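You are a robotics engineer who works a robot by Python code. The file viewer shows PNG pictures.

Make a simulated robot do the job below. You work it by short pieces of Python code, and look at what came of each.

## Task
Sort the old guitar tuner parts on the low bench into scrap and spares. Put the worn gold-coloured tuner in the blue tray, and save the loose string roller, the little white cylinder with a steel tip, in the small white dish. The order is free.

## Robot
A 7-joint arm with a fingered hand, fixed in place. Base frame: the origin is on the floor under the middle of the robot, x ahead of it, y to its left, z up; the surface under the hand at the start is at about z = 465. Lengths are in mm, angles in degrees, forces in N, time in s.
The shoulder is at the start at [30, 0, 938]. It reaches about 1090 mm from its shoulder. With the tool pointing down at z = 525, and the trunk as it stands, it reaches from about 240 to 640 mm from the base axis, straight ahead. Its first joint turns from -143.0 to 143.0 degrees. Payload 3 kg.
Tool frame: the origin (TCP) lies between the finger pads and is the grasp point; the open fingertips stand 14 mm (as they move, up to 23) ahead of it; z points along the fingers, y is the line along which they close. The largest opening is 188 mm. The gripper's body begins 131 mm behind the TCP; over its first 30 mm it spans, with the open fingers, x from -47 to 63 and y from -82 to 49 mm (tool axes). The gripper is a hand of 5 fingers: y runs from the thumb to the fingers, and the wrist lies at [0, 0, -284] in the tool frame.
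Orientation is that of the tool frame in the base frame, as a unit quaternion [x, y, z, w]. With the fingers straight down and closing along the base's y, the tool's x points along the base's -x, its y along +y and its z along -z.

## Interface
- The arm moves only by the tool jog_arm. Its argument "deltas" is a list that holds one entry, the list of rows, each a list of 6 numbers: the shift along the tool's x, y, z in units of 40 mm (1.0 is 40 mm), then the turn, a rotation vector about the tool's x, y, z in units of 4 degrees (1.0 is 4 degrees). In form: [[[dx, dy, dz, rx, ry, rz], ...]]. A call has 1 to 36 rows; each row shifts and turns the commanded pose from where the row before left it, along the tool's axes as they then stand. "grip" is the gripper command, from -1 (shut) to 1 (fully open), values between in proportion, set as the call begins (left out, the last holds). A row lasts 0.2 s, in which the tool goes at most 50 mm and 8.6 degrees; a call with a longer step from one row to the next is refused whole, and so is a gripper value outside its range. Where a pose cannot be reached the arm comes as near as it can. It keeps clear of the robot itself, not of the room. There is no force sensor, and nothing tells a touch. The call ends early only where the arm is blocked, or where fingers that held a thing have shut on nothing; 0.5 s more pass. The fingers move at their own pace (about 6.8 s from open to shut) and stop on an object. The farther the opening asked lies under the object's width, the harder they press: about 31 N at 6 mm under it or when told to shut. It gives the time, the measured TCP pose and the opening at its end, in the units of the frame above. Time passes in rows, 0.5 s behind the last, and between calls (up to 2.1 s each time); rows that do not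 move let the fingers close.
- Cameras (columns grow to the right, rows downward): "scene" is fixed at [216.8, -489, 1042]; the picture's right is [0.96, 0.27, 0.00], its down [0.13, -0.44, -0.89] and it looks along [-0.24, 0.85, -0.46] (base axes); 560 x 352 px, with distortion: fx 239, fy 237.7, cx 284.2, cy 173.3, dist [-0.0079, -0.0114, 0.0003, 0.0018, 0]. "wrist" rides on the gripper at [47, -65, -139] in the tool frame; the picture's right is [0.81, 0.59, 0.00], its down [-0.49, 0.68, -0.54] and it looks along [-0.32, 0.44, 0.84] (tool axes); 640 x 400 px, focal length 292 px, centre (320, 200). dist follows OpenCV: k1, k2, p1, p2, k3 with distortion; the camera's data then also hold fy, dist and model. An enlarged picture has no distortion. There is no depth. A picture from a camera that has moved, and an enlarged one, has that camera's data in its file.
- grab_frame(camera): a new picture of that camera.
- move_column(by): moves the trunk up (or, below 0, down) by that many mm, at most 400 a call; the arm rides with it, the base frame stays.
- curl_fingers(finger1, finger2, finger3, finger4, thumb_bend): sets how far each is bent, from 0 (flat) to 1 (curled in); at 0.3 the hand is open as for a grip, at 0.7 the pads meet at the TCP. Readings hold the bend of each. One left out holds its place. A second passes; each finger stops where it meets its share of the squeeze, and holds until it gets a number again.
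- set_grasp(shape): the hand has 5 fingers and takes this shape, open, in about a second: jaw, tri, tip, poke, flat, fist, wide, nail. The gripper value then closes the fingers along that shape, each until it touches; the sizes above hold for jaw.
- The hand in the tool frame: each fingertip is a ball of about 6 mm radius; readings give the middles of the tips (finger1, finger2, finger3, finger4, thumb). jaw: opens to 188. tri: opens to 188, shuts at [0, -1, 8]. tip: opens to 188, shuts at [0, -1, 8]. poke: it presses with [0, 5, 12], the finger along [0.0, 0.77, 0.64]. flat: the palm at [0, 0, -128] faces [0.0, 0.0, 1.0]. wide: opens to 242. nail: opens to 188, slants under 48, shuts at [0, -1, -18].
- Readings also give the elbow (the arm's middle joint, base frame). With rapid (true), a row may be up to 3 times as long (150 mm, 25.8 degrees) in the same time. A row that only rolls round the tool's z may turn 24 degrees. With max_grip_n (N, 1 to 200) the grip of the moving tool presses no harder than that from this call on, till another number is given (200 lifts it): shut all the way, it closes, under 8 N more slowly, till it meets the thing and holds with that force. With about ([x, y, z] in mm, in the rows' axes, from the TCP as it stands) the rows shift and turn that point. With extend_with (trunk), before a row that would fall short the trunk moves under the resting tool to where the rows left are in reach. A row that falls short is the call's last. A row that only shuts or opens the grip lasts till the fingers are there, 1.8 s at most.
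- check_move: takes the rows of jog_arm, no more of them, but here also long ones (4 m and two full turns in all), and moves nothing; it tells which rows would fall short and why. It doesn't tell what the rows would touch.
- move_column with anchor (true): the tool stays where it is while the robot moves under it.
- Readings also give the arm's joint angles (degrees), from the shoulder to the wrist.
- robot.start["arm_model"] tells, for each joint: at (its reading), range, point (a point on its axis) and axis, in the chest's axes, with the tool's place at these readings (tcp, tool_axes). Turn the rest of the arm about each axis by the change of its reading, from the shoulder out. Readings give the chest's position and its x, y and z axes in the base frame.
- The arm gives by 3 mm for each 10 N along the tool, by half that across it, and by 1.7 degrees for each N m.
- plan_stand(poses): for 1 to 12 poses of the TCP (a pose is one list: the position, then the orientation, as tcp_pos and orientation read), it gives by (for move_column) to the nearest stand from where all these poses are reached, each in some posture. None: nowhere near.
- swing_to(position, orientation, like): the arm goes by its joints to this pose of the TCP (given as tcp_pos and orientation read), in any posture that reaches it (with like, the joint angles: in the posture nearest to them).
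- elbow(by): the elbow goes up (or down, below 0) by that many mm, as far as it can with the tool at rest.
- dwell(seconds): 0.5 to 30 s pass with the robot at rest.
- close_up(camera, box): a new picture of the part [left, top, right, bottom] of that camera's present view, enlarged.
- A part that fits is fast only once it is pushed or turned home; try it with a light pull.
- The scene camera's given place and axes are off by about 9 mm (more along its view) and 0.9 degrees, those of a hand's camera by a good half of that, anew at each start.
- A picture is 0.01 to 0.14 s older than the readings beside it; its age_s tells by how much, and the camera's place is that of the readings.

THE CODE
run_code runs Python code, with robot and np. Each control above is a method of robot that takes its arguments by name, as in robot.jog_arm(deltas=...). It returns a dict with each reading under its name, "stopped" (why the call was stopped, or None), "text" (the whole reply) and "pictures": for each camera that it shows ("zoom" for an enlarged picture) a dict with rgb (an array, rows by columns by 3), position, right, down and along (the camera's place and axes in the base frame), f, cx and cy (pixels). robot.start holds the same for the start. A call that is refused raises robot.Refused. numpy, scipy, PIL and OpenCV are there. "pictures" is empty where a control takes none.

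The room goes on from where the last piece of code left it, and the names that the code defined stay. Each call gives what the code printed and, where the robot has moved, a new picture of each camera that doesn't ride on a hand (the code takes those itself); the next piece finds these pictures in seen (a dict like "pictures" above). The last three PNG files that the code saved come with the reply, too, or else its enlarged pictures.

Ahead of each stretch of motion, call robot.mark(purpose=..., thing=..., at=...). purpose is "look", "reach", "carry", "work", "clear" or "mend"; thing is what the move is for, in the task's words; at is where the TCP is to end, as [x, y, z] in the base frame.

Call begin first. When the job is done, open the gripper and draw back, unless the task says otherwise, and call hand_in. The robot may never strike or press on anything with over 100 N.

Request:
begin()

```text
The code runs in /workdir/runs/start0.
time: 0.0
tcp_pos: [395.7, 295.6, 784.8]
orientation: [-0.001, 1.0, 0.0, 0.0]
finger_gap: 187.8
shape: jaw
bend: [0.3, 0.3, 0.3, 0.3, 0.3]
fingertips: [[95.4, -30.8, 8.3], [58.9, 81.5, 8.5], [-58.8, 81.1, 7.9], [-94.5, -31.4, 8.1], [-0.1, -99.7, 7.8]]
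joint angles: [-49.1, 14.5, 11.5, 22.6, -23.3, 15.4, -40.6]
elbow: [311.9, 195.2, 1261.9]
trunk travel left (down, up): [-47.0, 443.0]
chest position: [-2.0, 0.5, 1022.9]
chest axes: [[1.0, 0.0004, 0.0], [-0.0004, 1.0, 0.0], [0.0, 0.0, 1.0]]
at 0 s; pictures: scene
```

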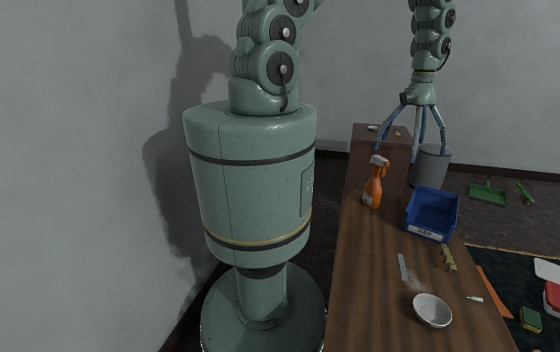

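```python
from PIL import Image
import json
print({k:v for k,v in robot.start.items() if k not in('pictures',)})
def save(p,name):
    Image.fromarray(p['rgb']).save(name)
def meta(p): return {k:v for k,v in p.items() if k!='rgb'}
s0=robot.start['pictures']['scene']; print(meta(s0))
z=robot.close_up(camera='scene',box=[380,220,520,340]); z1=z['pictures']['zoom']; print(meta(z1), z1['rgb'].shape); save(z1,'z1.png')
w=robot.grab_frame(camera='wrist'); w0=w['pictures']['wrist']; print(meta(w0)); save(w0,'w0.png')
z=robot.close_up(camera='scene',box=[330,110,560,352]); z2=z['pictures']['zoom']; save(z2,'z2.png')
```

```text
{'stopped': None, 'text': 'time: 0.0\ntcp_pos: [395.7, 295.6, 784.8]\norientation: [-0.001, 1.0, 0.0, 0.0]\nfinger_gap: 187.8\nshape: jaw\nbend: [0.3, 0.3, 0.3, 0.3, 0.3]\nfingertips: [[95.4, -30.8, 8.3], [58.9, 81.5, 8.5], [-58.8, 81.1, 7.9], [-94.5, -31.4, 8.1], [-0.1, -99.7, 7.8]]\njoint angles: [-49.1, 14.5, 11.5, 22.6, -23.3, 15.4, -40.6]\nelbow: [311.9, 195.2, 1261.9]\ntrunk travel left (down, up): [-47.0, 443.0]\nchest position: [-2.0, 0.5, 1022.9]\nchest axes: [[1.0, 0.0004, 0.0], [-0.0004, 1.0, 0.0], [0.0, 0.0, 1.0]]', 'time': 0.0, 'tcp_pos': [395.7, 295.6, 784.8], 'orientation': [-0.001, 1.0, 0.0, 0.0], 'finger_gap': 187.8, 'shape': 'jaw', 'bend': [0.3, 0.3, 0.3, 0.3, 0.3], 'fingertips': [[95.4, -30.8, 8.3], [58.9, 81.5, 8.5], [-58.8, 81.1, 7.9], [-94.5, -31.4, 8.1], [-0.1, -99.7, 7.8]], 'joint angles': [-49.1, 14.5, 11.5, 22.6, -23.3, 15.4, -40.6], 'elbow': [311.9, 195.2, 1261.9], 'trunk travel left (down, up)': [-47.0, 443.0], 'chest position': [-2.0, 0.5, 1022.9], 'chest axes': [[1.0, 0.0004, 0.0], [-0.0004, 1.0, 0.0], [0.0, 0.0, 1.0]], 'arm_model': {'at': [-49.15, 14.47, 11.53, 22.64, -23.28, 15.36, -40.57], 'range': [[-141.0, 141.0], [-24.0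, 37.0], [-36.0, 36.0], [-17.0, 37.0], [-164.0, 164.0], [-39.0, 39.0], [-172.0, 172.0]], 'point': [[30.0, 0.0, -85.0], [59.1, 33.6, 111.7], [122.2, 88.1, 198.9], [309.6, 195.9, 236.2], [338.0, 229.0, 194.2], [394.9, 295.6, 44.5], [394.9, 295.5, -15.5]], 'axis': [[0.0, 0.0, -1.0], [-2.2692, 1.9624, 0.0], [0.9502, 1.0988, -1.3746], [-2.0793, 3.222, 1.1381], [0.468, 0.5472, -0.694], [-2.2799, 1.9499, -0.0002], [-0.0002, -0.0003, -1.0]], 'slides': [False, False, False, False, False, False, False], 'tcp': [394.8, 295.5, -239.4], 'tool_axes': [[-1.0, -0.0006, 0.0002], [-0.0006, 1.0, -0.0003], [-0.0002, -0.0003, -1.0]]}}
{'position': array([ 216.8, -489. , 1042. ]), 'right': array([0.9615, 0.2748, 0.    ]), 'down': array([ 0.1258, -0.44  , -0.8891]), 'along': array([-0.2443,  0.8549, -0.4577]), 'f': 239.0, 'cx': 284.2, 'cy': 173.3, 'fy': 237.7, 'dist': array([-0.0079, -0.0114,  0.0003,  0.0018,  0.    ]), 'model': 'radial', 'age_s': 0.081}
{'position': array([ 216.8, -489. , 1042. ]), 'right': array([0.9615, 0.2748, 0.    ]), 'down': array([ 0.1258, -0.44  , -0.8891]), 'along': array([-0.2443,  0.8549, -0.4577]), 'f': 659.4, 'cx': -188.9, 'cy': -129.7, 'age_s': 0.081} (350, 560, 3)
{'position': array([348.6, 229.9, 922. ]), 'right': array([-0.8097,  0.5869, -0.    ]), 'down': array([0.4922, 0.6791, 0.5446]), 'along': array([ 0.3197,  0.441 , -0.8387]), 'f': 291.5, 'cx': 320.0, 'cy': 200.0, 'age_s': 0.021}
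at 0 s; pictures: z1.png, w0.png, z2.png
```

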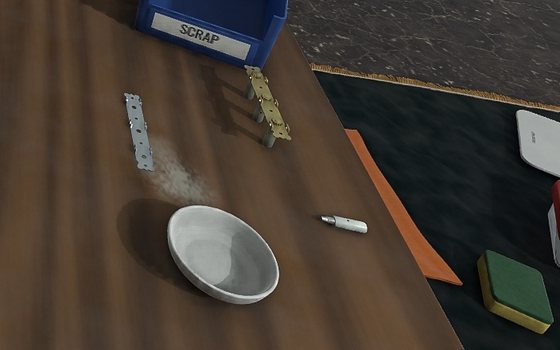

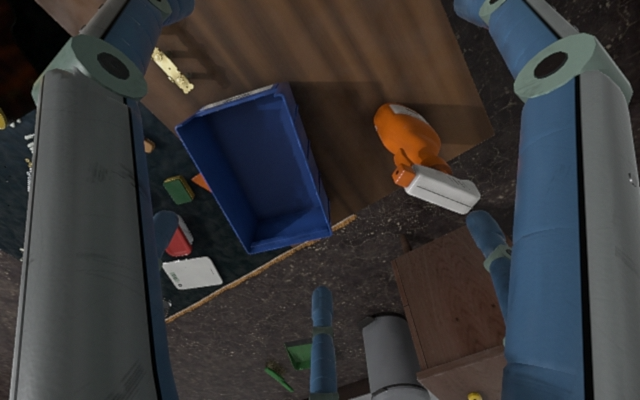

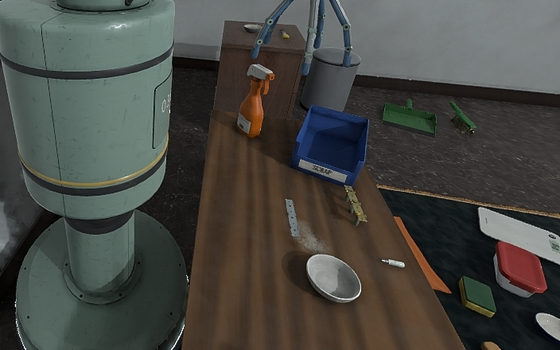

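```python
def zoom(cam,box,name):
    z=robot.close_up(camera=cam,box=box)['pictures']['zoom']; save(z,name); print(name,meta(z),z['rgb'].shape); return z
zt=zoom('scene',[410,235,490,285],'zt.png')
zr=zoom('scene',[440,278,504,318],'zr.png')
zw=zoom('wrist',[120,30,240,105],'zw.png')
```

```text
zt.png {'position': array([ 216.8, -489. , 1042. ]), 'right': array([0.9615, 0.2748, 0.    ]), 'down': array([ 0.1258, -0.44  , -0.8891]), 'along': array([-0.2443,  0.8549, -0.4577]), 'f': 1612.0, 'cx': -848.2, 'cy': -419.1, 'age_s': 0.081} (350, 560, 3)
zr.png {'position': array([ 216.8, -489. , 1042. ]), 'right': array([0.9615, 0.2748, 0.    ]), 'down': array([ 0.1258, -0.44  , -0.8891]), 'along': array([-0.2443,  0.8549, -0.4577]), 'f': 1937.1, 'cx': -1265.7, 'cy': -858.7, 'age_s': 0.081} (350, 560, 3)
zw.png {'position': array([348.6, 229.9, 922. ]), 'right': array([-0.8097,  0.5869, -0.    ]), 'down': array([0.4922, 0.6791, 0.5446]), 'along': array([ 0.3197,  0.441 , -0.8387]), 'f': 1554.9, 'cx': 1066.7, 'cy': 906.7, 'age_s': 0.021} (400, 640, 3)
at 0 s; pictures: zt.png, zr.png, zw.png
```

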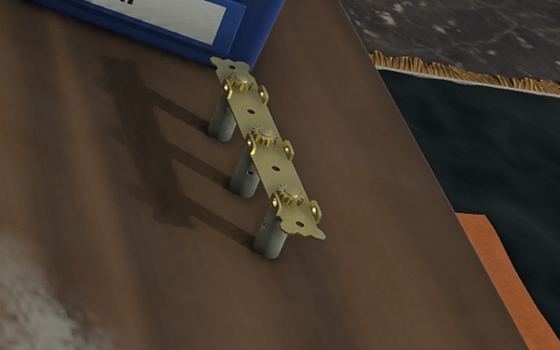

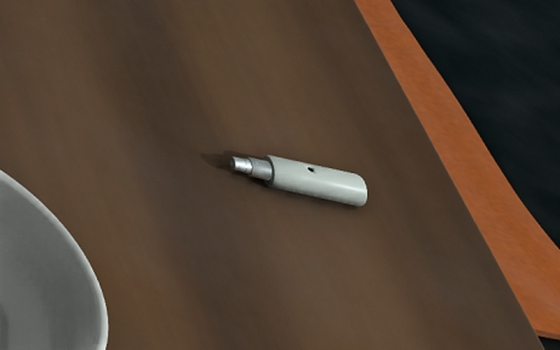

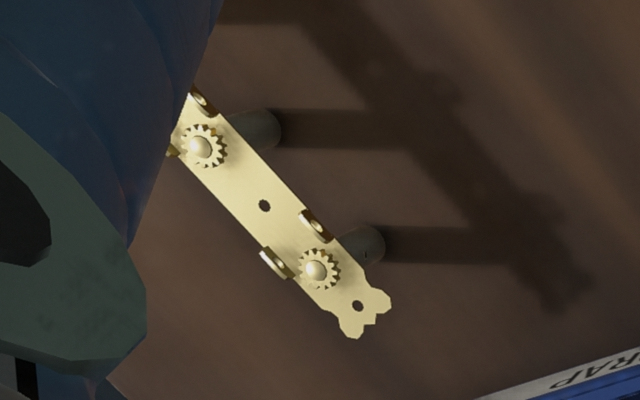

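```python
import cv2
from scipy.spatial.transform import Rotation as Rot
def ray(p,u,v):
    if 'dist' in p:
        K=np.array([[p['f'],0,p['cx']],[0,p['fy'],p['cy']],[0,0,1]])
        x,y=cv2.undistortPoints(np.array([[[u,v]]],float),K,np.array(p['dist']))[0,0]
    else:
        x=(u-p['cx'])/p['f']; y=(v-p['cy'])/p['f']
    d=np.array(p['along'])+x*np.array(p['right'])+y*np.array(p['down'])
    return np.array(p['position'],float),d/np.linalg.norm(d)
def onz(p,u,v,z):
    o,d=ray(p,u,v); return o+d*(z-o[2])/d[2]
def tri(*obs):
    A=np.zeros((3,3));b=np.zeros(3);rs=[ray(*o) for o in obs]
    for o,d in rs:
        M=np.eye(3)-np.outer(d,d);A+=M;b+=M@o
    x=np.linalg.solve(A,b)
    return x,[round(float(np.linalg.norm(np.cross(x-o,d))),1) for o,d in rs]
def proj(p,X):
    v=np.array(X,float)-p['position']; z=v@p['along']
    return np.array([p['cx']+p['f']*(v@p['right'])/z,p['cy']+p.get('fy',p['f'])*(v@p['down'])/z])
np.set_printoptions(precision=1,suppress=True)
print('hole far',tri((zt,232,67),(zw,358,305)))
print('hole 2',tri((zt,251,112),(zw,264.5,205.5)))
print('gear far',tri((zt,238,77),(zw,317,269)))
print('gear mid',tri((zt,262,130),(zw,198,146)))
print('foot far',tri((zt,219,134),(zw,368,243)))
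print('foot mid',tri((zt,242,189),(zw,263,128)))
for n,(u,v) in dict(f1=(219,134),f2=(242,189),f3=(267,250)).items(): print(n,onz(zt,u,v,465))
for n,(u,v) in dict(tip=(232,163),neck=(270,172),end=(364,191)).items(): print(n,onz(zr,u,v,470))
zb=zoom('scene',[385,175,485,250],'zb.png')
zd=zoom('scene',[395,280,475,335],'zd.png')
zwb=zoom('wrist',[150,70,390,270],'zwb.png')
```

```text
hole far (array([548.7, 193.9, 495.9]), [2.0, 2.0])
hole 2 (array([548.5, 164.3, 496.3]), [2.2, 2.2])
gear far (array([547.5, 182.4, 500.2]), [2.6, 2.6])
gear mid (array([547.3, 147.1, 502.1]), [2.9, 2.9])
foot far (array([548.5, 182.1, 464.8]), [2.0, 2.0])
foot mid (array([548.3, 147.1, 465.9]), [1.9, 1.9])
f1 [546.2 181.1 465. ]
f2 [546.7 147.4 465. ]
f3 [547.  112.9 465. ]
tip [565.8  26.6 470. ]
neck [576.2  26.4 470. ]
end [602.1  27.1 470. ]
zb.png {'position': array([ 216.8, -489. , 1042. ]), 'right': array([1. , 0.3, 0. ]), 'down': array([ 0.1, -0.4, -0.9]), 'along': array([-0.2,  0.9, -0.5]), 'f': 1097.4, 'cx': -416.6, 'cy': -7.9, 'age_s': 0.081} (350, 560, 3)
zd.png {'position': array([ 216.8, -489. , 1042. ]), 'right': array([1. , 0.3, 0. ]), 'down': array([ 0.1, -0.4, -0.9]), 'along': array([-0.2,  0.9, -0.5]), 'f': 1435.6, 'cx': -636.9, 'cy': -646.7, 'age_s': 0.081} (350, 560, 3)
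zwb.png {'position': array([348.6, 229.9, 922. ]), 'right': array([-0.8,  0.6, -0. ]), 'down': array([0.5, 0.7, 0.5]), 'along': array([ 0.3,  0.4, -0.8]), 'f': 583.1, 'cx': 420.0, 'cy': 260.0, 'age_s': 0.021} (400, 640, 3)
at 0 s; pictures: zb.png, zd.png, zwb.png
```

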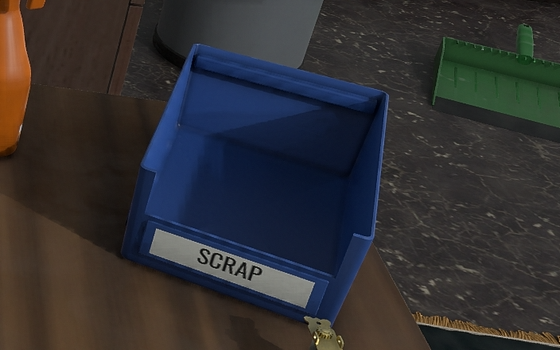

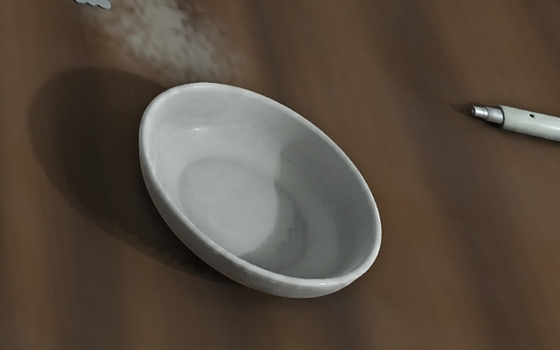

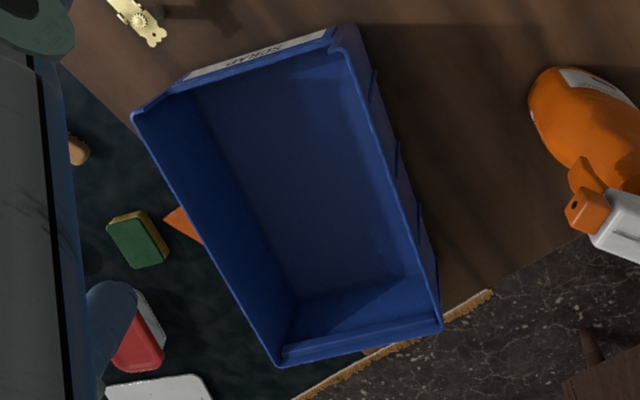

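```python
np.set_printoptions(precision=2,suppress=True)
print('back L top',tri((zb,195,45),(zwb,442,329)))
print('back R top',tri((zb,387,94),(zwb,277,366)))
print('front R top',tri((zb,372,238),(zwb,132,113)))
print('front L top',tri((zb,141,165),(zwb,340,36)))
print('front L bot',tri((zb,122,256),(zwb,357,25)), onz(zb,122,256,465), onz(zb,333,325,465))
print('inner back L bottom',tri((zb,180,125),(zwb,405,276)))
print('inner back R bottom',tri((zb,349,177),(zwb,297,301)))
rim=[(141,130),(160,94),(200,83),(260,96),(320,133),(365,185),(381,235),(365,270),(320,286),(260,272),(200,237),(158,184)]
for zz in (480,485,490,495):
    P=np.array([onz(zd,u,v,zz)[:2] for u,v in rim])
    A=np.c_[2*P,np.ones(len(P))]; s=np.linalg.lstsq(A,(P**2).sum(1),rcond=None)[0]
    r=np.sqrt(s[2]+s[0]**2+s[1]**2); print(zz,s[:2],r,np.std(np.linalg.norm(P-s[:2],axis=1)))
print('dish floor',onz(zd,243,213,469))
print('plate',onz(z1,132,95,466),onz(z1,146,168,466))
print('bottle', onz(z2,250,132,465), tri((z2,272,77),(w0,400,176)))
print('edge', onz(z1,290,30,465), onz(z1,462,345,465))
```

```text
back L top (array([515.94, 495.37, 543.37]), [2.3, 2.3])
back R top (array([651.08, 440.95, 549.01]), [3.1, 3.1])
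front R top (array([572.25, 222.41, 552.7 ]), [1.4, 1.4])
front L top (array([432.6 , 264.86, 555.  ]), [0.6, 0.6])
front L bot (array([439.58, 275.1 , 461.54]), [0.1, 0.1]) [438.36 270.55 465.  ] [574.25 232.14 465.  ]
inner back L bottom (array([525.22, 468.34, 477.12]), [13.4, 13.4])
inner back R bottom (array([645.94, 438.24, 464.04]), [2.6, 2.6])
480 [464.33 -40.26] 42.07493590697203 0.35527483015661543
485 [462.13 -44.25] 41.70060373698253 0.3521140220591466
490 [459.93 -48.24] 41.326271566987344 0.3489532139616602
495 [457.73 -52.24] 40.951939396996536 0.3457924058641794
dish floor [460.06 -49.27 469.  ]
plate [418.59 146.08 466.  ] [418.49  44.57 466.  ]
bottle [342.07 412.21 465.  ] (array([365.49, 387.34, 667.13]), [0.5, 0.5])
edge [632.15 323.66 465.  ] [634.86 -63.57 465.  ]
at 0 s; pictures: none, as the robot has not moved
```

```python
from scipy.spatial.transform import Slerp
from scipy.interpolate import PchipInterpolator
R0=Rot.from_quat([0,1,0,0])
def Ryaw(a): return Rot.from_euler('z',a,degrees=True)*R0
last=robot.start
def cur(): return np.array(last['tcp_pos'],float),Rot.from_quat(last['orientation'])
def rows_from(poses,p,R):
    out=[]
    for q,S in poses:
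        d=R.inv().apply(q-p)/40; r=(R.inv()*S).as_rotvec(degrees=True)/4
        out.append([float(x) for x in np.r_[d,r]]); p,R=q,S
    return out
def bez(P,t):
    P=[np.array(x,float) for x in P]
    while len(P)>1: P=[(1-t)*a+t*b for a,b in zip(P[:-1],P[1:])]
    return P[0]
def path(ctrl,R1,n,start=None,rot=(0,1)):
    p,R=start if start else cur()
    P=[p]+list(ctrl); ts=np.linspace(0,1,400); C=np.array([bez(P,t) for t in ts])
    L=np.r_[0,np.cumsum(np.linalg.norm(np.diff(C,axis=0),axis=1))]; L/=max(L[-1],1e-9)
    sl=Slerp([0,1],Rot.concatenate([R,R1])); poses=[]
    for i in range(1,n+1):
        u=i/n; s=u*u*(3-2*u)
        w=np.clip((u-rot[0])/(rot[1]-rot[0]),0,1); w=w*w*(3-2*w)
        poses.append((bez(P,np.interp(s,L,ts)),sl(w)))
    return rows_from(poses,p,R),poses
def show(r):
    print({k:r.get(k) for k in ('stopped','time','tcp_pos','orientation','finger_gap','shape','bend','fingertips','joint angles','elbow')})
def jog(rows,**k):
    global last
    last=robot.jog_arm(deltas=[rows],**k); show(last); return last
def gv(gap): return 2*gap/188-1
for yaw in (-90,90):
    rows,poses=path([[520,175,760],[547,147,680],[547,147,485]],Ryaw(yaw),24)
    print(yaw,robot.check_move(deltas=[rows])['text'])
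    ps=[[547,147,485]+list(Ryaw(yaw).as_quat()),[540,345,490]+list(Ryaw(yaw-20).as_quat()),[540,345,620]+list(Ryaw(yaw-20).as_quat()),[588,27,455]+list(Ryaw(0).as_quat()),[460,-48,470]+list(Ryaw(0).as_quat())]
    print(robot.plan_stand(poses=[[float(x) for x in p] for p in ps])['text'])
zh=zoom('scene',[350,60,510,160],'zh.png')
```

```text
-90 every row is in reach
fingertips at the last pose, as now bent (base frame): [[515.0, 242.0, 477.0], [627.0, 205.0, 477.0], [627.0, 87.0, 477.0], [515.0, 52.0, 477.0], [446.0, 147.0, 477.0]]
by: None
90 every row is in reach
fingertips at the last pose, as now bent (base frame): [[577.0, 51.0, 477.0], [465.0, 88.0, 477.0], [465.0, 206.0, 477.0], [577.0, 241.0, 477.0], [646.0, 146.0, 477.0]]
by: None
zh.png {'position': array([ 216.8, -489. , 1042. ]), 'right': array([0.96, 0.27, 0.  ]), 'down': array([ 0.13, -0.44, -0.89]), 'along': array([-0.24,  0.85, -0.46]), 'f': 810.9, 'cx': -222.3, 'cy': 395.3, 'age_s': 0.081} (350, 560, 3)
at 0 s; pictures: scene, zh.png
```

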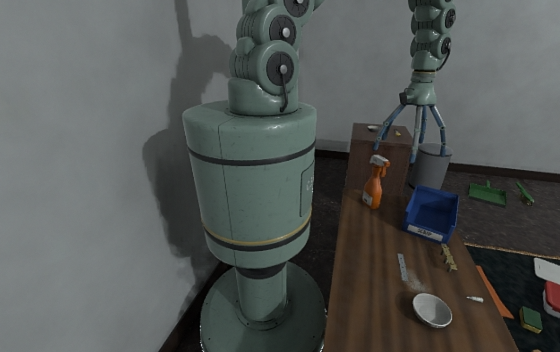

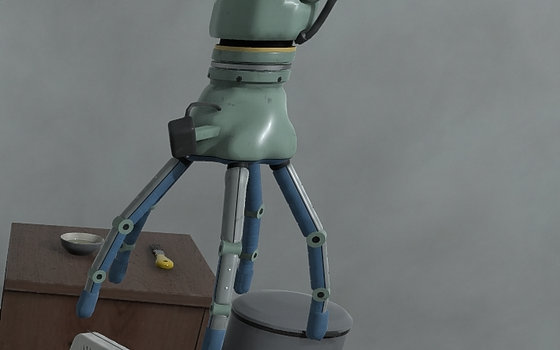

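```python
def chk(p,R):
    rows,_=path([p],R,12)
    t=robot.check_move(deltas=[rows])['text']
    s=robot.plan_stand(poses=[[float(x) for x in list(p)+list(R.as_quat())]])['text']
    print(p,'|',t.split('fingertips at')[0].strip(),'|',s.replace('\n','; '))
for p,y in [([547,147,485],-90),([547,147,620],-90),([540,345,490],-110),([540,345,620],-110),([530,325,490],-110),([530,325,560],-110),([530,325,600],-110),([588,27,455],0),([588,27,550],0),([460,-48,470],0)]:
    chk(p,Ryaw(y))
print('lip L',tri((zb,147,216),(zwb,333,36)),'lip R',tri((zb,332,277),(zwb,170,88)))
```

```text
[547, 147, 485] | every row is in reach | by: 0.0
[547, 147, 620] | every row is in reach | by: 0.0
[540, 345, 490] | would fall short: row 11, 12 (row 11: joint 2 at its end (1 is at the shoulder); short by 20.0 mm and 6.0 degrees; no clear posture reaches the last pose from here; it does with the tool turned by [14.0, -5.0, 0.0] degrees about the base axes; with extend_with the robot looks for a place from which the rows are in reach) | by: None
[540, 345, 620] | every row is in reach | by: 0.0
[530, 325, 490] | would fall short: row 12 (row 12: joint 2 at its end (1 is at the shoulder); short by 8.0 mm and 2.0 degrees; no clear posture reaches the last pose from here; it does with the tool turned by [14.0, -5.0, 0.0] degrees about the base axes; with extend_with the robot looks for a place from which the rows are in reach) | by: None
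[530, 325, 560] | every row is in reach | by: 0.0
[530, 325, 600] | every row is in reach | by: 0.0
[588, 27, 455] | every row is in reach | by: 0.0
[588, 27, 550] | every row is in reach | by: 0.0
[460, -48, 470] | every row is in reach | by: 0.0
lip L (array([446.89, 266.43, 509.35]), [0.7, 0.7]) lip R (array([560.4 , 225.56, 512.6 ]), [1.7, 1.7])
at 0 s; pictures: scene
```

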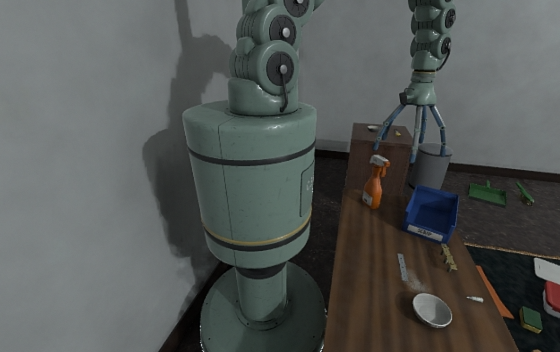

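```python
def Rg(yaw_extra,tilt,base=-90): return Rot.from_euler('z',yaw_extra,degrees=True)*Rot.from_euler('x',tilt,degrees=True)*Ryaw(base)
for b in (-90,90):
  for t in (6,8,10):
    for p in ([535,335,488],[540,347,488]):
        print(b,t,end=' ');chk(p,Rg(-19,t,b))
```

```text
-90 6 [535, 335, 488] | every row is in reach | by: 0.0
-90 6 [540, 347, 488] | would fall short: row 12 (row 12: joint 2 at its end (1 is at the shoulder); short by 6.0 mm and 2.0 degrees; no clear posture reaches the last pose from here; it does with the tool turned by [14.0, -5.0, 0.0] degrees about the base axes; with extend_with the robot looks for a place from which the rows are in reach) | by: None
-90 8 [535, 335, 488] | every row is in reach | by: 0.0
-90 8 [540, 347, 488] | every row is in reach | by: 0.0
-90 10 [535, 335, 488] | every row is in reach | by: 0.0
-90 10 [540, 347, 488] | every row is in reach | by: 0.0
90 6 [535, 335, 488] | every row is in reach | by: 0.0
90 6 [540, 347, 488] | would fall short: row 12 (row 12: joint 2 at its end (1 is at the shoulder); short by 6.0 mm and 1.0 degrees; no clear posture reaches the last pose from here; it does with the tool turned by [-5.0, -14.0, -2.0] degrees about the base axes; with extend_with the robot looks for a place from which the rows are in reach) | by: None
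90 8 [535, 335, 488] | every row is in reach | by: 0.0
90 8 [540, 347, 488] | every row is in reach | by: 0.0
90 10 [535, 335, 488] | every row is in reach | by: 0.0
90 10 [540, 347, 488] | every row is in reach | by: 0.0
at 0 s; pictures: scene
```

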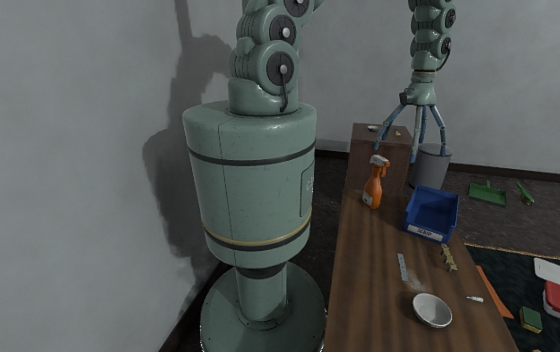

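```python
robot.mark(purpose='reach',thing='worn gold-coloured tuner',at=[547,147,490])
last=robot.set_grasp(shape='tri'); show(last)
```

```text
{'stopped': None, 'time': 0.9, 'tcp_pos': [395.8, 295.4, 784.8], 'orientation': [0.0, 1.0, 0.0, 0.0], 'finger_gap': 187.8, 'shape': 'tri', 'bend': [0.0, 0.3, 0.3, 0.0, 0.3], 'fingertips': [[133.5, -43.6, -15.3], [58.9, 81.5, 8.5], [-58.8, 81.1, 7.9], [-134.3, -43.8, -15.3], [-0.1, -99.7, 7.8]], 'joint angles': [-49.2, 14.5, 11.5, 22.6, -23.3, 15.4, -40.6], 'elbow': [311.9, 195.2, 1261.9]}
at 1 s; pictures: scene
```

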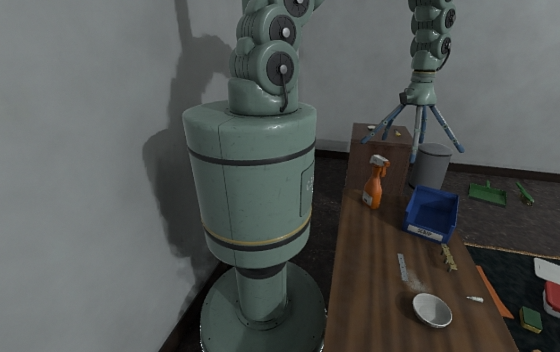

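```python
RT=Rg(0,6)
rows,poses=path([[500,195,785],[547,143,700],[547,145,560]],RT,24,rot=(0,0.85))
tips=np.array([[140,-45,-20],[-140,-45,-20],[59,81,8],[-59,81,8],[0,-100,8]])
mind=min(np.linalg.norm((p+R.apply(tips))-np.array([350,400,670]),axis=1).min() for p,R in poses)
print('bottle clearance',mind, np.abs(np.array(rows)).max(0))
print(robot.check_move(deltas=[rows])['text'])
assert mind>70
jog(rows,grip=gv(50))
w1=robot.grab_frame(camera='wrist')['pictures']['wrist']; save(w1,'w1.png'); print(meta(w1)); r1=last
zs1=zoom('scene',[370,170,530,290],'zs1.png')
```

```text
bottle clearance 110.13684169200583 [0.47 0.2  0.46 0.09 0.09 1.65]
every row is in reach
fingertips at the last pose, as now bent (base frame): [[502.0, 276.0, 588.0], [627.0, 204.0, 558.0], [627.0, 87.0, 545.0], [502.0, 10.0, 560.0], [446.0, 146.0, 551.0]]
{'stopped': None, 'time': 6.0, 'tcp_pos': [546.6, 146.6, 559.7], 'orientation': [0.705, 0.708, 0.036, -0.036], 'finger_gap': 51.1, 'shape': 'tri', 'bend': [0.0, 0.59, 0.59, 0.0, 0.59], 'fingertips': [[137.7, -45.3, -19.3], [17.5, 24.3, 6.9], [-18.1, 25.4, 6.8], [-138.0, -44.6, -19.1], [0.2, -30.7, 7.0]], 'joint angles': [-36.7, 29.4, 18.2, 12.5, 7.0, 13.9, -5.2], 'elbow': [427.6, 109.6, 1042.0]}
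{'position': array([481.6, 177. , 701.3]), 'right': array([0.58, 0.81, 0.08]), 'down': array([ 0.68, -0.54,  0.49]), 'along': array([ 0.44, -0.23, -0.87]), 'f': 291.5, 'cx': 320.0, 'cy': 200.0, 'age_s': 0.028}
zs1.png {'position': array([ 216.8, -489. , 1042. ]), 'right': array([0.96, 0.27, 0.  ]), 'down': array([ 0.13, -0.44, -0.89]), 'along': array([-0.24,  0.85, -0.46]), 'f': 673.7, 'cx': -196.5, 'cy': 9.8, 'age_s': 0.088} (350, 560, 3)
at 6 s; pictures: scene, w1.png, zs1.png
```

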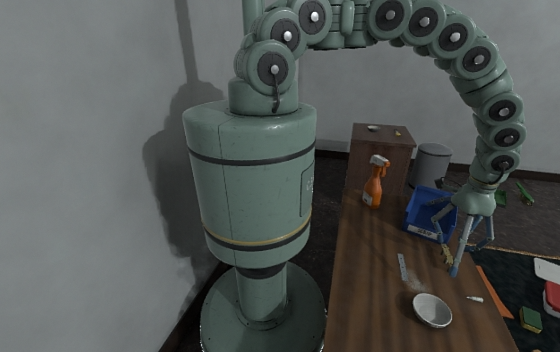

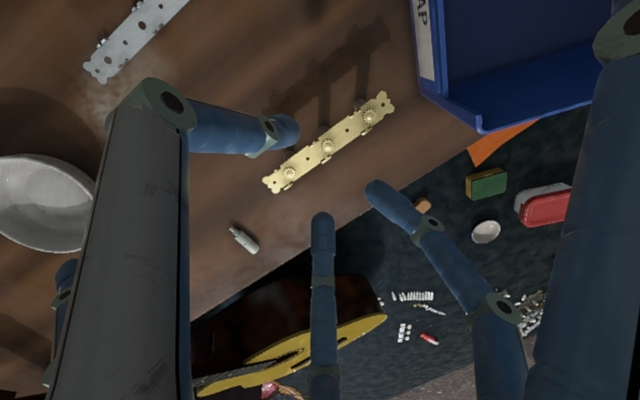

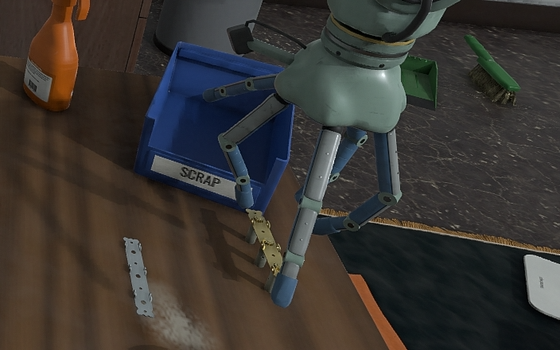

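```python
a1=zoom('wrist',[245,80,405,200],'a1.png')
a2=zoom('wrist',[190,205,297,272],'a2.png')
a3=zoom('wrist',[230,100,450,240],'a3.png')
a4=zoom('wrist',[0,140,180,260],'/tmp/a4.png')
a5=zoom('wrist',[380,0,620,150],'/tmp/a5.png')
zs2=zoom('scene',[420,215,510,275],'/tmp/zs2.png')
p,R=cur()
T=p+R.apply(np.array(last['fingertips']))
print(T)
im=a3['rgb'].copy()
for t in T[[1,2,4]]:
    uv=proj(a3,t); rr=a3['f']*6/((t-a3['position'])@a3['along']); print(uv,rr)
    cv2.circle(im,tuple(int(round(x)) for x in uv),int(rr),(255,0,0),1)
Image.fromarray(im).save('a3.png')
```

```text
a1.png {'position': array([481.6, 177. , 701.3]), 'right': array([0.58, 0.81, 0.08]), 'down': array([ 0.68, -0.54,  0.49]), 'along': array([ 0.44, -0.23, -0.87]), 'f': 971.8, 'cx': 303.3, 'cy': 400.0, 'age_s': 0.028} (400, 640, 3)
a2.png {'position': array([481.6, 177. , 701.3]), 'right': array([0.58, 0.81, 0.08]), 'down': array([ 0.68, -0.54,  0.49]), 'along': array([ 0.44, -0.23, -0.87]), 'f': 1740.6, 'cx': 776.7, 'cy': -29.9, 'age_s': 0.028} (400, 640, 3)
a3.png {'position': array([481.6, 177. , 701.3]), 'right': array([0.58, 0.81, 0.08]), 'down': array([ 0.68, -0.54,  0.49]), 'along': array([ 0.44, -0.23, -0.87]), 'f': 833.0, 'cx': 262.9, 'cy': 285.7, 'age_s': 0.028} (400, 640, 3)
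/tmp/a4.png {'position': array([481.6, 177. , 701.3]), 'right': array([0.58, 0.81, 0.08]), 'down': array([ 0.68, -0.54,  0.49]), 'along': array([ 0.44, -0.23, -0.87]), 'f': 971.8, 'cx': 1066.7, 'cy': 200.0, 'age_s': 0.028} (400, 640, 3)
/tmp/a5.png {'position': array([481.6, 177. , 701.3]), 'right': array([0.58, 0.81, 0.08]), 'down': array([ 0.68, -0.54,  0.49]), 'along': array([ 0.44, -0.23, -0.87]), 'f': 777.5, 'cx': -160.0, 'cy': 533.3, 'age_s': 0.028} (400, 640, 3)
/tmp/zs2.png {'position': array([ 216.8, -489. , 1042. ]), 'right': array([0.96, 0.27, 0.  ]), 'down': array([ 0.13, -0.44, -0.89]), 'along': array([-0.24,  0.85, -0.46]), 'f': 1346.4, 'cx': -750.1, 'cy': -236.8, 'age_s': 0.088} (350, 560, 3)
[[500.72 281.43 592.89]
 [570.82 164.81 554.62]
 [572.07 129.39 551.1 ]
 [502.59   7.19 564.66]
 [515.9  147.38 552.75]]
[413.05 259.96] 29.519413514535305
[273.79 345.73] 27.581114257366274
[175.51  97.4 ] 33.16412190365082
at 6 s; pictures: a5.png, zs2.png, a3.png
```

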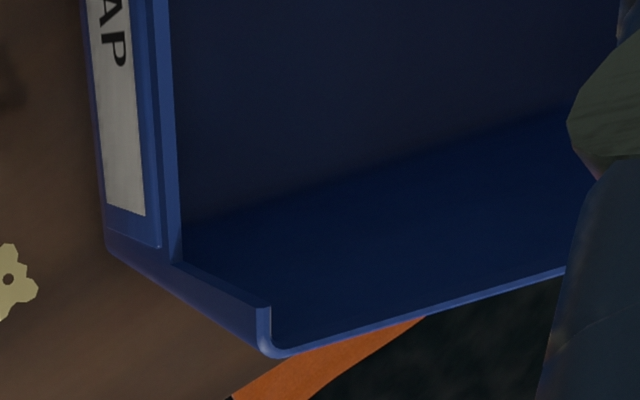

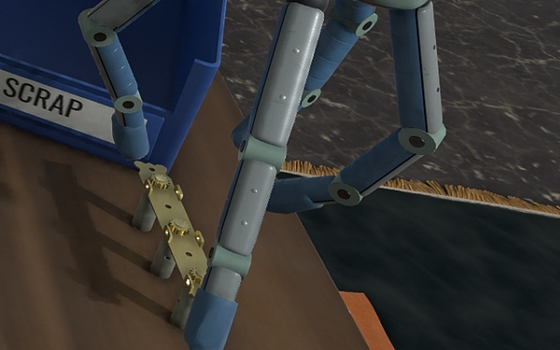

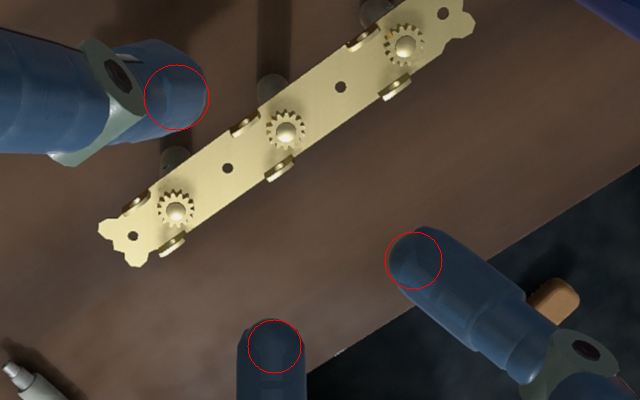

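View /workdir/runs/start0/a1.png

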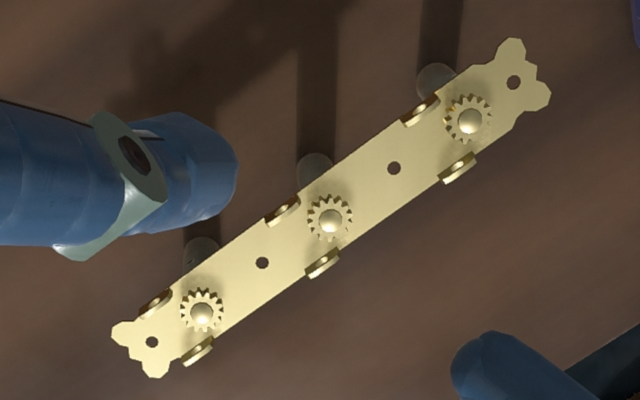

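View /workdir/runs/start0/a2.png

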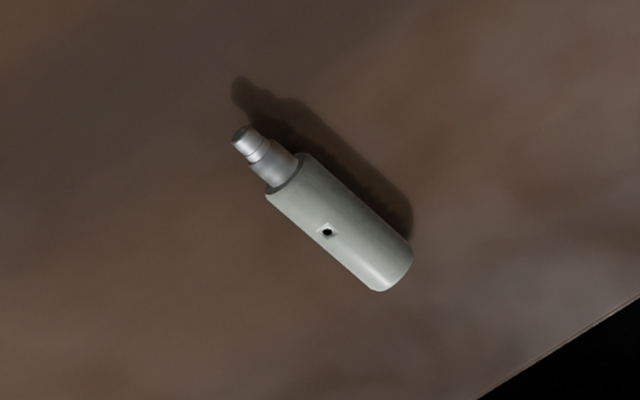

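View /tmp/a4.png

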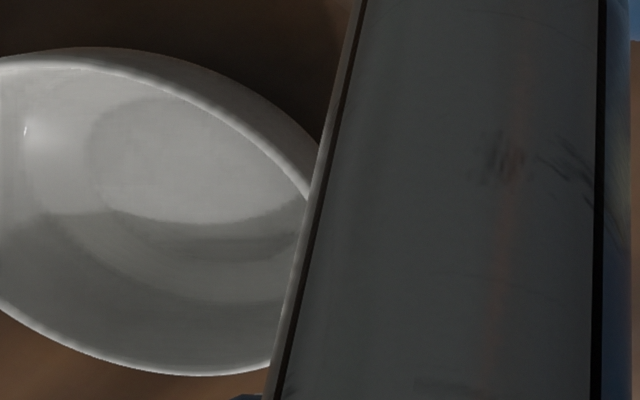

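```python
H={'h1':((zt,232,67),(zw,358,305),(a1,513.5,82)),'h2':((zt,251,112),(zw,264.5,205.5),(a1,394,168)),'h3':((zt,276,168.5),None,(a1,262,262.5)),'h4':((zt,300.5,224),None,(a1,152,342)),
'g1':((zt,238,78),(zw,316,270),(a1,470,121)),'g2':((zt,263,131),(zw,198,146),(a1,330.5,221))}
for k,(s,w,a) in H.items():
    print(k,'scene+a',tri(s,a),'w+a',tri(w,a) if w else None,'z496',onz(*a,496))
print('feet',onz(a1,436,82,465),onz(a1,315,170,465),onz(a1,201,254,465))
print('roller hole',tri((zr,311,169.5),(a2,327,232)),'tip',tri((zr,232,162),(a2,239,133)))
print('roller',onz(a2,239,133,470),onz(a2,285,174,470),onz(a2,396,270,470))
print('tray corner top',tri((zb,372,238),(a5,275,358)),tri((zwb,132,113),(a5,275,358)),'bot',onz(a5,105,248,465))
print('lip R',tri((zb,332,277),(a5,174,262)))
print('right wall',onz(a5,290,353,552),onz(a5,563,268,552))
print('lip',onz(a5,174,260,512),onz(a5,161,0,512))
for z in (548,552,556):
    print(z,[onz(zwb,u,v,z)[:2] for u,v in [(442,329),(277,366),(132,113),(340,36)]])
    print(z,[onz(zb,u,v,z)[:2] for u,v in [(195,45),(387,94),(372,238),(141,165)]])
```

```text
h1 scene+a (array([552.6 , 202.06, 488.83]), [1.8, 1.8]) w+a (array([541.75, 196.82, 519.86]), [2.3, 2.3]) z496 [552.04 200.89 496.  ]
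h2 scene+a (array([551.91, 171.  , 490.21]), [2.0, 2.0]) w+a (array([541.54, 169.57, 520.61]), [2.8, 2.8]) z496 [552.02 170.76 496.  ]
h3 scene+a (array([551.14, 134.73, 492.12]), [2.0, 2.0]) w+a None z496 [551.91 135.02 496.  ]
h4 scene+a (array([550.74, 102.53, 493.35]), [2.0, 2.0]) w+a None z496 [551.95 102.88 496.  ]
g1 scene+a (array([551.7 , 190.  , 492.92]), [2.7, 2.7]) w+a (array([541.19, 186.16, 524.93]), [2.4, 2.4]) z496 [553.42 189.33 496.  ]
g2 scene+a (array([550.88, 153.44, 495.64]), [2.5, 2.5]) w+a (array([542.17, 153.43, 523.07]), [3.2, 3.2]) z496 [553.38 152.92 496.  ]
feet [551.32 189.36 465.  ] [551.1  153.79 465.  ] [551.1  117.71 465.  ]
roller hole (array([590.38,  29.84, 472.05]), [2.2, 2.2]) tip (array([569.75,  29.77, 467.49]), [1.9, 1.9])
roller [570.83  30.58 470.  ] [581.08  30.54 470.  ] [606.79  30.86 470.  ]
tray corner top (array([579.32, 232.73, 546.78]), [3.7, 3.7]) (array([562.14, 222.53, 575.88]), [2.0, 2.0]) bot [572.52 232.53 465.  ]
lip R (array([567.3 , 236.22, 504.83]), [3.4, 3.4])
right wall [581.25 234.34 552.  ] [598.94 286.12 552.  ]
lip [567.26 234.06 512.  ] [516.75 253.02 512.  ]
548 [array([516.41, 492.44]), array([655.88, 442.52]), array([576.81, 222.21]), array([434.87, 265.45])]
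548 [array([510.52, 484.91]), array([647.9 , 439.34]), array([573.87, 228.23]), array([435.02, 275.58])]
552 [array([514.61, 489.63]), array([652.6 , 440.25]), array([574.37, 222.29]), array([433.94, 265.07])]
552 [array([508.15, 477.02]), array([644.41, 431.83]), array([570.98, 222.42]), array([433.26, 269.39])]
556 [array([512.82, 486.82]), array([649.31, 437.97]), array([571.93, 222.37]), array([433.02, 264.69])]
556 [array([505.77, 469.14]), array([640.92, 424.31]), array([568.08, 216.62]), array([431.49, 263.2 ])]
at 6 s; pictures: none, as the robot has not moved
```

```python
robot.mark(purpose='reach',thing='worn gold-coloured tuner',at=[552,153,492])
rows,poses=path([[551.5,152.5,535],[551.5,153,493]],RT,9)
jog(rows,grip=gv(38))
r2=last
w2=robot.grab_frame(camera='wrist')['pictures']['wrist']; save(w2,'w2.png')
b1=zoom('wrist',[210,90,450,250],'b1.png')
zs3=zoom('scene',[410,230,500,290],'zs3.png')
def tipsW():
    p,R=cur(); return p+R.apply(np.array(last['fingertips']))
def overlay(z,name,extra=[]):
    im=z['rgb'].copy()
    for t in tipsW():
        uv=proj(z,t); rr=z['f']*6/((t-z['position'])@z['along'])
        if rr>0 and np.abs(uv).max()<3000: cv2.circle(im,tuple(int(round(x)) for x in uv),int(round(rr)),(255,0,0),1)
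    for t in extra:
        uv=proj(z,t); cv2.circle(im,tuple(int(round(x)) for x in uv),2,(0,255,0),-1)
    Image.fromarray(im).save(name)
overlay(b1,'b1.png'); overlay(zs3,'zs3.png'); print(tipsW())
```

```text
{'stopped': None, 'time': 8.3, 'tcp_pos': [551.3, 151.8, 492.7], 'orientation': [0.707, 0.705, 0.037, -0.039], 'finger_gap': 38.6, 'shape': 'tri', 'bend': [0.0, 0.62, 0.62, 0.0, 0.62], 'fingertips': [[137.7, -45.3, -19.3], [14.6, 19.9, 7.7], [-14.6, 19.9, 7.3], [-138.0, -44.6, -19.1], [0.0, -24.7, 7.7]], 'joint angles': [-33.9, 34.2, 14.3, 9.0, 17.5, 14.6, -6.6], 'elbow': [424.0, 117.1, 973.4]}
b1.png {'position': array([487. , 183.3, 634.8]), 'right': array([0.59, 0.8 , 0.09]), 'down': array([ 0.68, -0.55,  0.49]), 'along': array([ 0.44, -0.23, -0.87]), 'f': 728.9, 'cx': 295.0, 'cy': 275.0, 'age_s': 0.023} (400, 640, 3)
zs3.png {'position': array([ 216.8, -489. , 1042. ]), 'right': array([0.96, 0.27, 0.  ]), 'down': array([ 0.13, -0.44, -0.89]), 'along': array([-0.24,  0.85, -0.46]), 'f': 1340.6, 'cx': -688.5, 'cy': -320.4, 'age_s': 0.083} (350, 560, 3)
[[506.46 286.75 526.8 ]
 [571.22 167.09 486.55]
 [571.14 138.01 483.82]
 [506.34  12.67 497.01]
 [526.58 152.69 485.12]]
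at 8 s; pictures: scene, w2.png, b1.png, zs3.png
```

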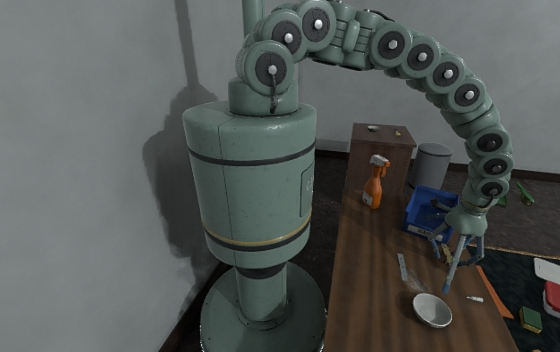

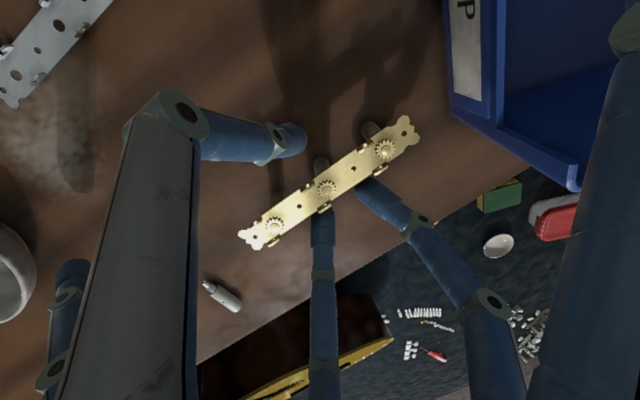

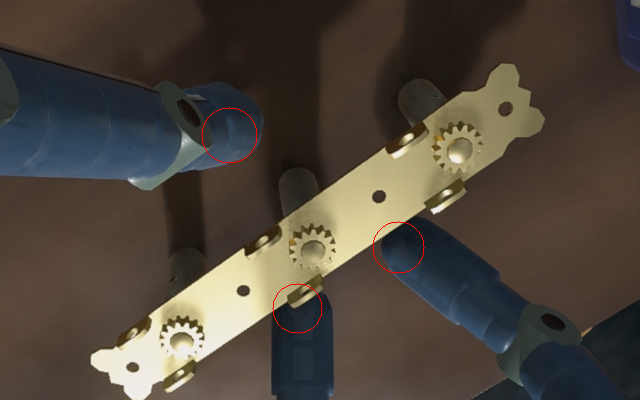

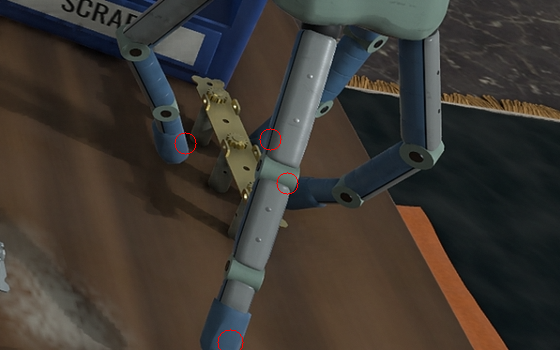

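```python
B={'h1':(b1,505.5,108.5),'h2':(b1,379,197),'h3':(b1,243.5,291),'h4':(b1,133,367.5),'g1':(b1,460,151),'g2':(b1,313,252)}
for k in B: print(k,tri(H[k][2],B[k]),onz(*B[k],496))
for z in (492,494,496,498,500):
    print(z,np.linalg.norm(onz(*H['h1'][2],z)-onz(*H['h4'][2],z)),np.linalg.norm(onz(*B['h1'],z)-onz(*B['h4'],z)),(onz(*B['h1'],z)+onz(*B['h4'],z))/2)
print('feet',onz(b1,419,99,467),onz(b1,297,186,467),onz(b1,186,265,467))
b2=zoom('wrist',[170,262,277,329],'b2.png')
print('thumb in scene',onz(zs3,175,151,485.1),'vs',tipsW()[4])
```

```text
h1 (array([548.8 , 200.14, 505.34]), [0.3, 0.3]) [553.23 201.72 496.  ]
h2 (array([549.79, 171.4 , 503.09]), [0.5, 0.5]) [553.38 171.2  496.  ]
h3 (array([550.82, 136.31, 500.43]), [0.6, 0.6]) [553.39 135.15 496.  ]
h4 (array([551.37, 104.28, 499.13]), [0.6, 0.6]) [553.37 102.73 496.  ]
g1 (array([549.16, 188.97, 508.32]), [0.4, 0.4]) [555.26 189.94 496.  ]
g2 (array([550.73, 154.3 , 504.46]), [0.5, 0.5]) [555.2  152.82 496.  ]
492 99.92292584706529 101.84652514171566 [555.21 151.33 492.  ]
494 98.96809616864137 100.42010322096331 [554.26 151.78 494.  ]
496 98.01326649021743 98.99368130021101 [553.3  152.22 496.  ]
498 97.05843681179348 97.56725937945868 [552.35 152.67 498.  ]
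500 96.10360713336954 96.14083745870636 [551.39 153.12 500.  ]
feet [552.08 189.98 467.  ] [551.91 154.11 467.  ] [551.71 118.42 467.  ]
b2.png {'position': array([487. , 183.3, 634.8]), 'right': array([0.59, 0.8 , 0.09]), 'down': array([ 0.68, -0.55,  0.49]), 'along': array([ 0.44, -0.23, -0.87]), 'f': 1740.6, 'cx': 896.1, 'cy': -370.1, 'age_s': 0.023} (400, 640, 3)
thumb in scene [519.89 145.14 485.1 ] vs [526.58 152.69 485.12]
at 8 s; pictures: b2.png
```

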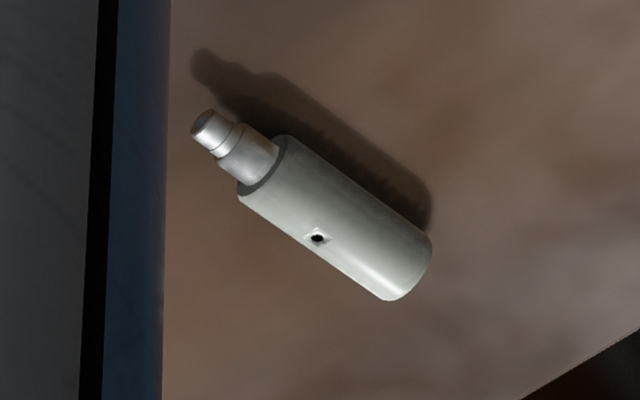

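```python
p,R=cur()
d=R.inv().apply([0.8,-0.6,0])/40
jog([[float(x) for x in d]+[0,0,0]]+[[0]*6]*2,grip=-1,max_grip_n=12)
c1=zoom('wrist',[210,90,450,260],'c1.png')
zs4=zoom('scene',[410,230,500,290],'zs4.png')
```

```text
{'stopped': None, 'time': 9.3, 'tcp_pos': [551.6, 150.9, 494.0], 'orientation': [0.707, 0.705, 0.036, -0.039], 'finger_gap': 13.9, 'shape': 'tri', 'bend': [0.0, 0.67, 0.66, 0.0, 0.68], 'fingertips': [[137.7, -45.3, -19.3], [6.7, 10.2, 8.3], [-9.4, 12.8, 7.2], [-138.0, -44.6, -19.1], [-0.4, -11.2, 7.1]], 'joint angles': [-33.8, 34.2, 14.3, 9.0, 17.6, 14.7, -6.8], 'elbow': [427.8, 117.2, 974.4]}
c1.png {'position': array([487.6, 181.3, 635.3]), 'right': array([0.59, 0.8 , 0.09]), 'down': array([ 0.68, -0.55,  0.49]), 'along': array([ 0.44, -0.23, -0.87]), 'f': 686.0, 'cx': 296.5, 'cy': 258.8, 'age_s': 0.024} (400, 640, 3)
zs4.png {'position': array([ 216.8, -489. , 1042. ]), 'right': array([0.96, 0.27, 0.  ]), 'down': array([ 0.13, -0.44, -0.89]), 'along': array([-0.24,  0.85, -0.46]), 'f': 1340.6, 'cx': -688.5, 'cy': -320.4, 'age_s': 0.051} (350, 560, 3)
at 9 s; pictures: scene, c1.png, zs4.png
```

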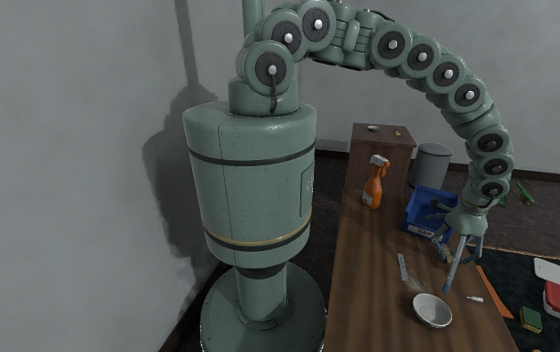

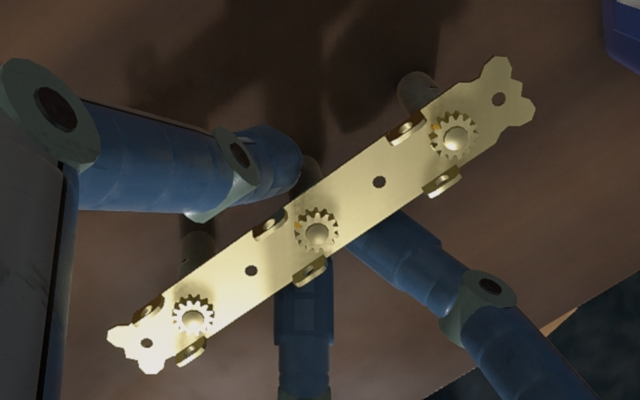

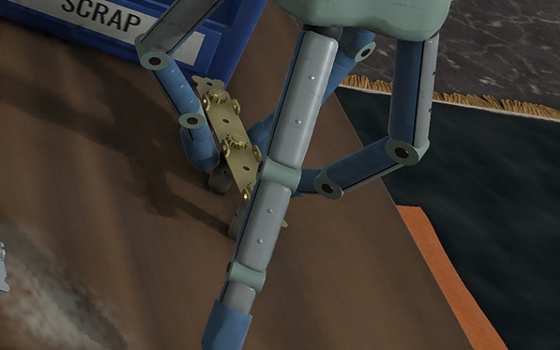

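```python
g=robot.grab_frame(camera='wrist'); print(g['text'])
c2=zoom('wrist',[210,90,450,260],'c2.png')
zs5=zoom('scene',[420,235,480,275],'zs5.png')
```

```text
taken
c2.png {'position': array([487.6, 181.3, 635.3]), 'right': array([0.59, 0.8 , 0.09]), 'down': array([ 0.68, -0.55,  0.49]), 'along': array([ 0.44, -0.23, -0.87]), 'f': 686.0, 'cx': 296.5, 'cy': 258.8, 'age_s': 0.024} (400, 640, 3)
zs5.png {'position': array([ 216.8, -489. , 1042. ]), 'right': array([0.96, 0.27, 0.  ]), 'down': array([ 0.13, -0.44, -0.89]), 'along': array([-0.24,  0.85, -0.46]), 'f': 2025.5, 'cx': -1135.0, 'cy': -526.6, 'age_s': 0.051} (350, 560, 3)
at 9 s; pictures: c2.png, zs5.png
```

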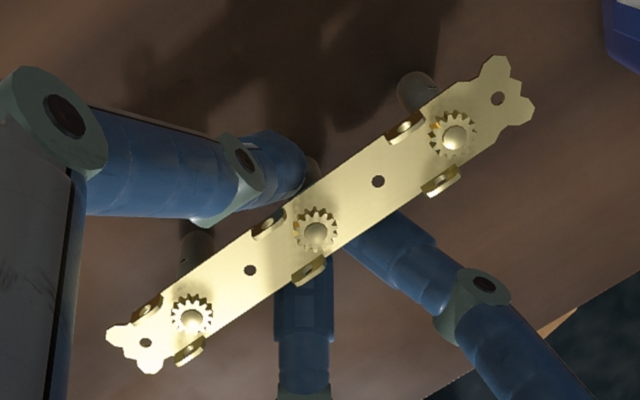

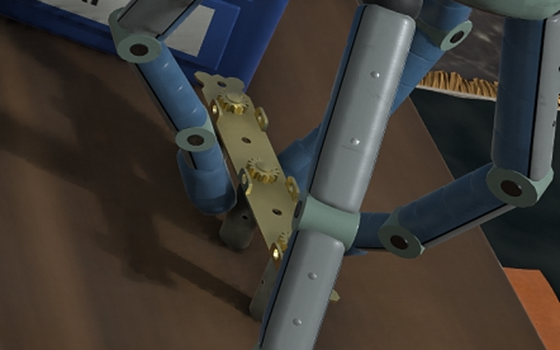

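```python
def onplane_tool(pic,u,v,rd,n,off):
    p=np.array(rd['tcp_pos']);R=Rot.from_quat(rd['orientation'])
    o,d=ray(pic,u,v); o=R.inv().apply(o-p); d=R.inv().apply(d); n=np.array(n,float)
    return o+d*(off-o@n)/(d@n)
for off in (7,9):
    print('closed: mid joint',onplane_tool(c2,63,115,last,[1,0,0],off),'distal',onplane_tool(c2,246,162,last,[1,0,0],off-1))
    print('gap38: mid joint',onplane_tool(w2,187,114,r2,[1,0,0],off),'distal',onplane_tool(b1,189,114,r2,[1,0,0],off-1))
    print('gap51: mid joint',onplane_tool(w1,172,102,r1,[1,0,0],off),'distal',onplane_tool(a1,135,155,r1,[1,0,0],off-1))
print('joint rim',onplane_tool(c2,25,67,last,[1,0,0],8),onplane_tool(c2,100,172,last,[1,0,0],8))
c3=zoom('wrist',[420,0,640,200],'c3.png')
c4=robot.grab_frame(camera='wrist')['pictures']['wrist']; save(c4,'c4.png')
```

```text
closed: mid joint [  7.   -57.06 -63.15] distal [  6.   -26.55 -21.37]
gap38: mid joint [  7.   -66.61 -65.56] distal [  6.   -39.36 -20.54]
gap51: mid joint [  7.   -70.51 -69.73] distal [  6.   -45.48 -25.93]
closed: mid joint [  9.   -57.46 -67.04] distal [  8.   -28.51 -27.3 ]
gap38: mid joint [  9.   -66.52 -69.23] distal [  8.   -40.62 -26.34]
gap51: mid joint [  9.   -70.21 -73.32] distal [  8.   -46.48 -31.68]
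joint rim [  8.   -63.32 -63.74] [  8.   -50.55 -68.17]
c3.png {'position': array([487.6, 181.3, 635.3]), 'right': array([0.59, 0.8 , 0.09]), 'down': array([ 0.68, -0.55,  0.49]), 'along': array([ 0.44, -0.23, -0.87]), 'f': 583.1, 'cx': 0.0, 'cy': 400.0, 'age_s': 0.024} (400, 640, 3)
at 9 s; pictures: c3.png, c4.png
```

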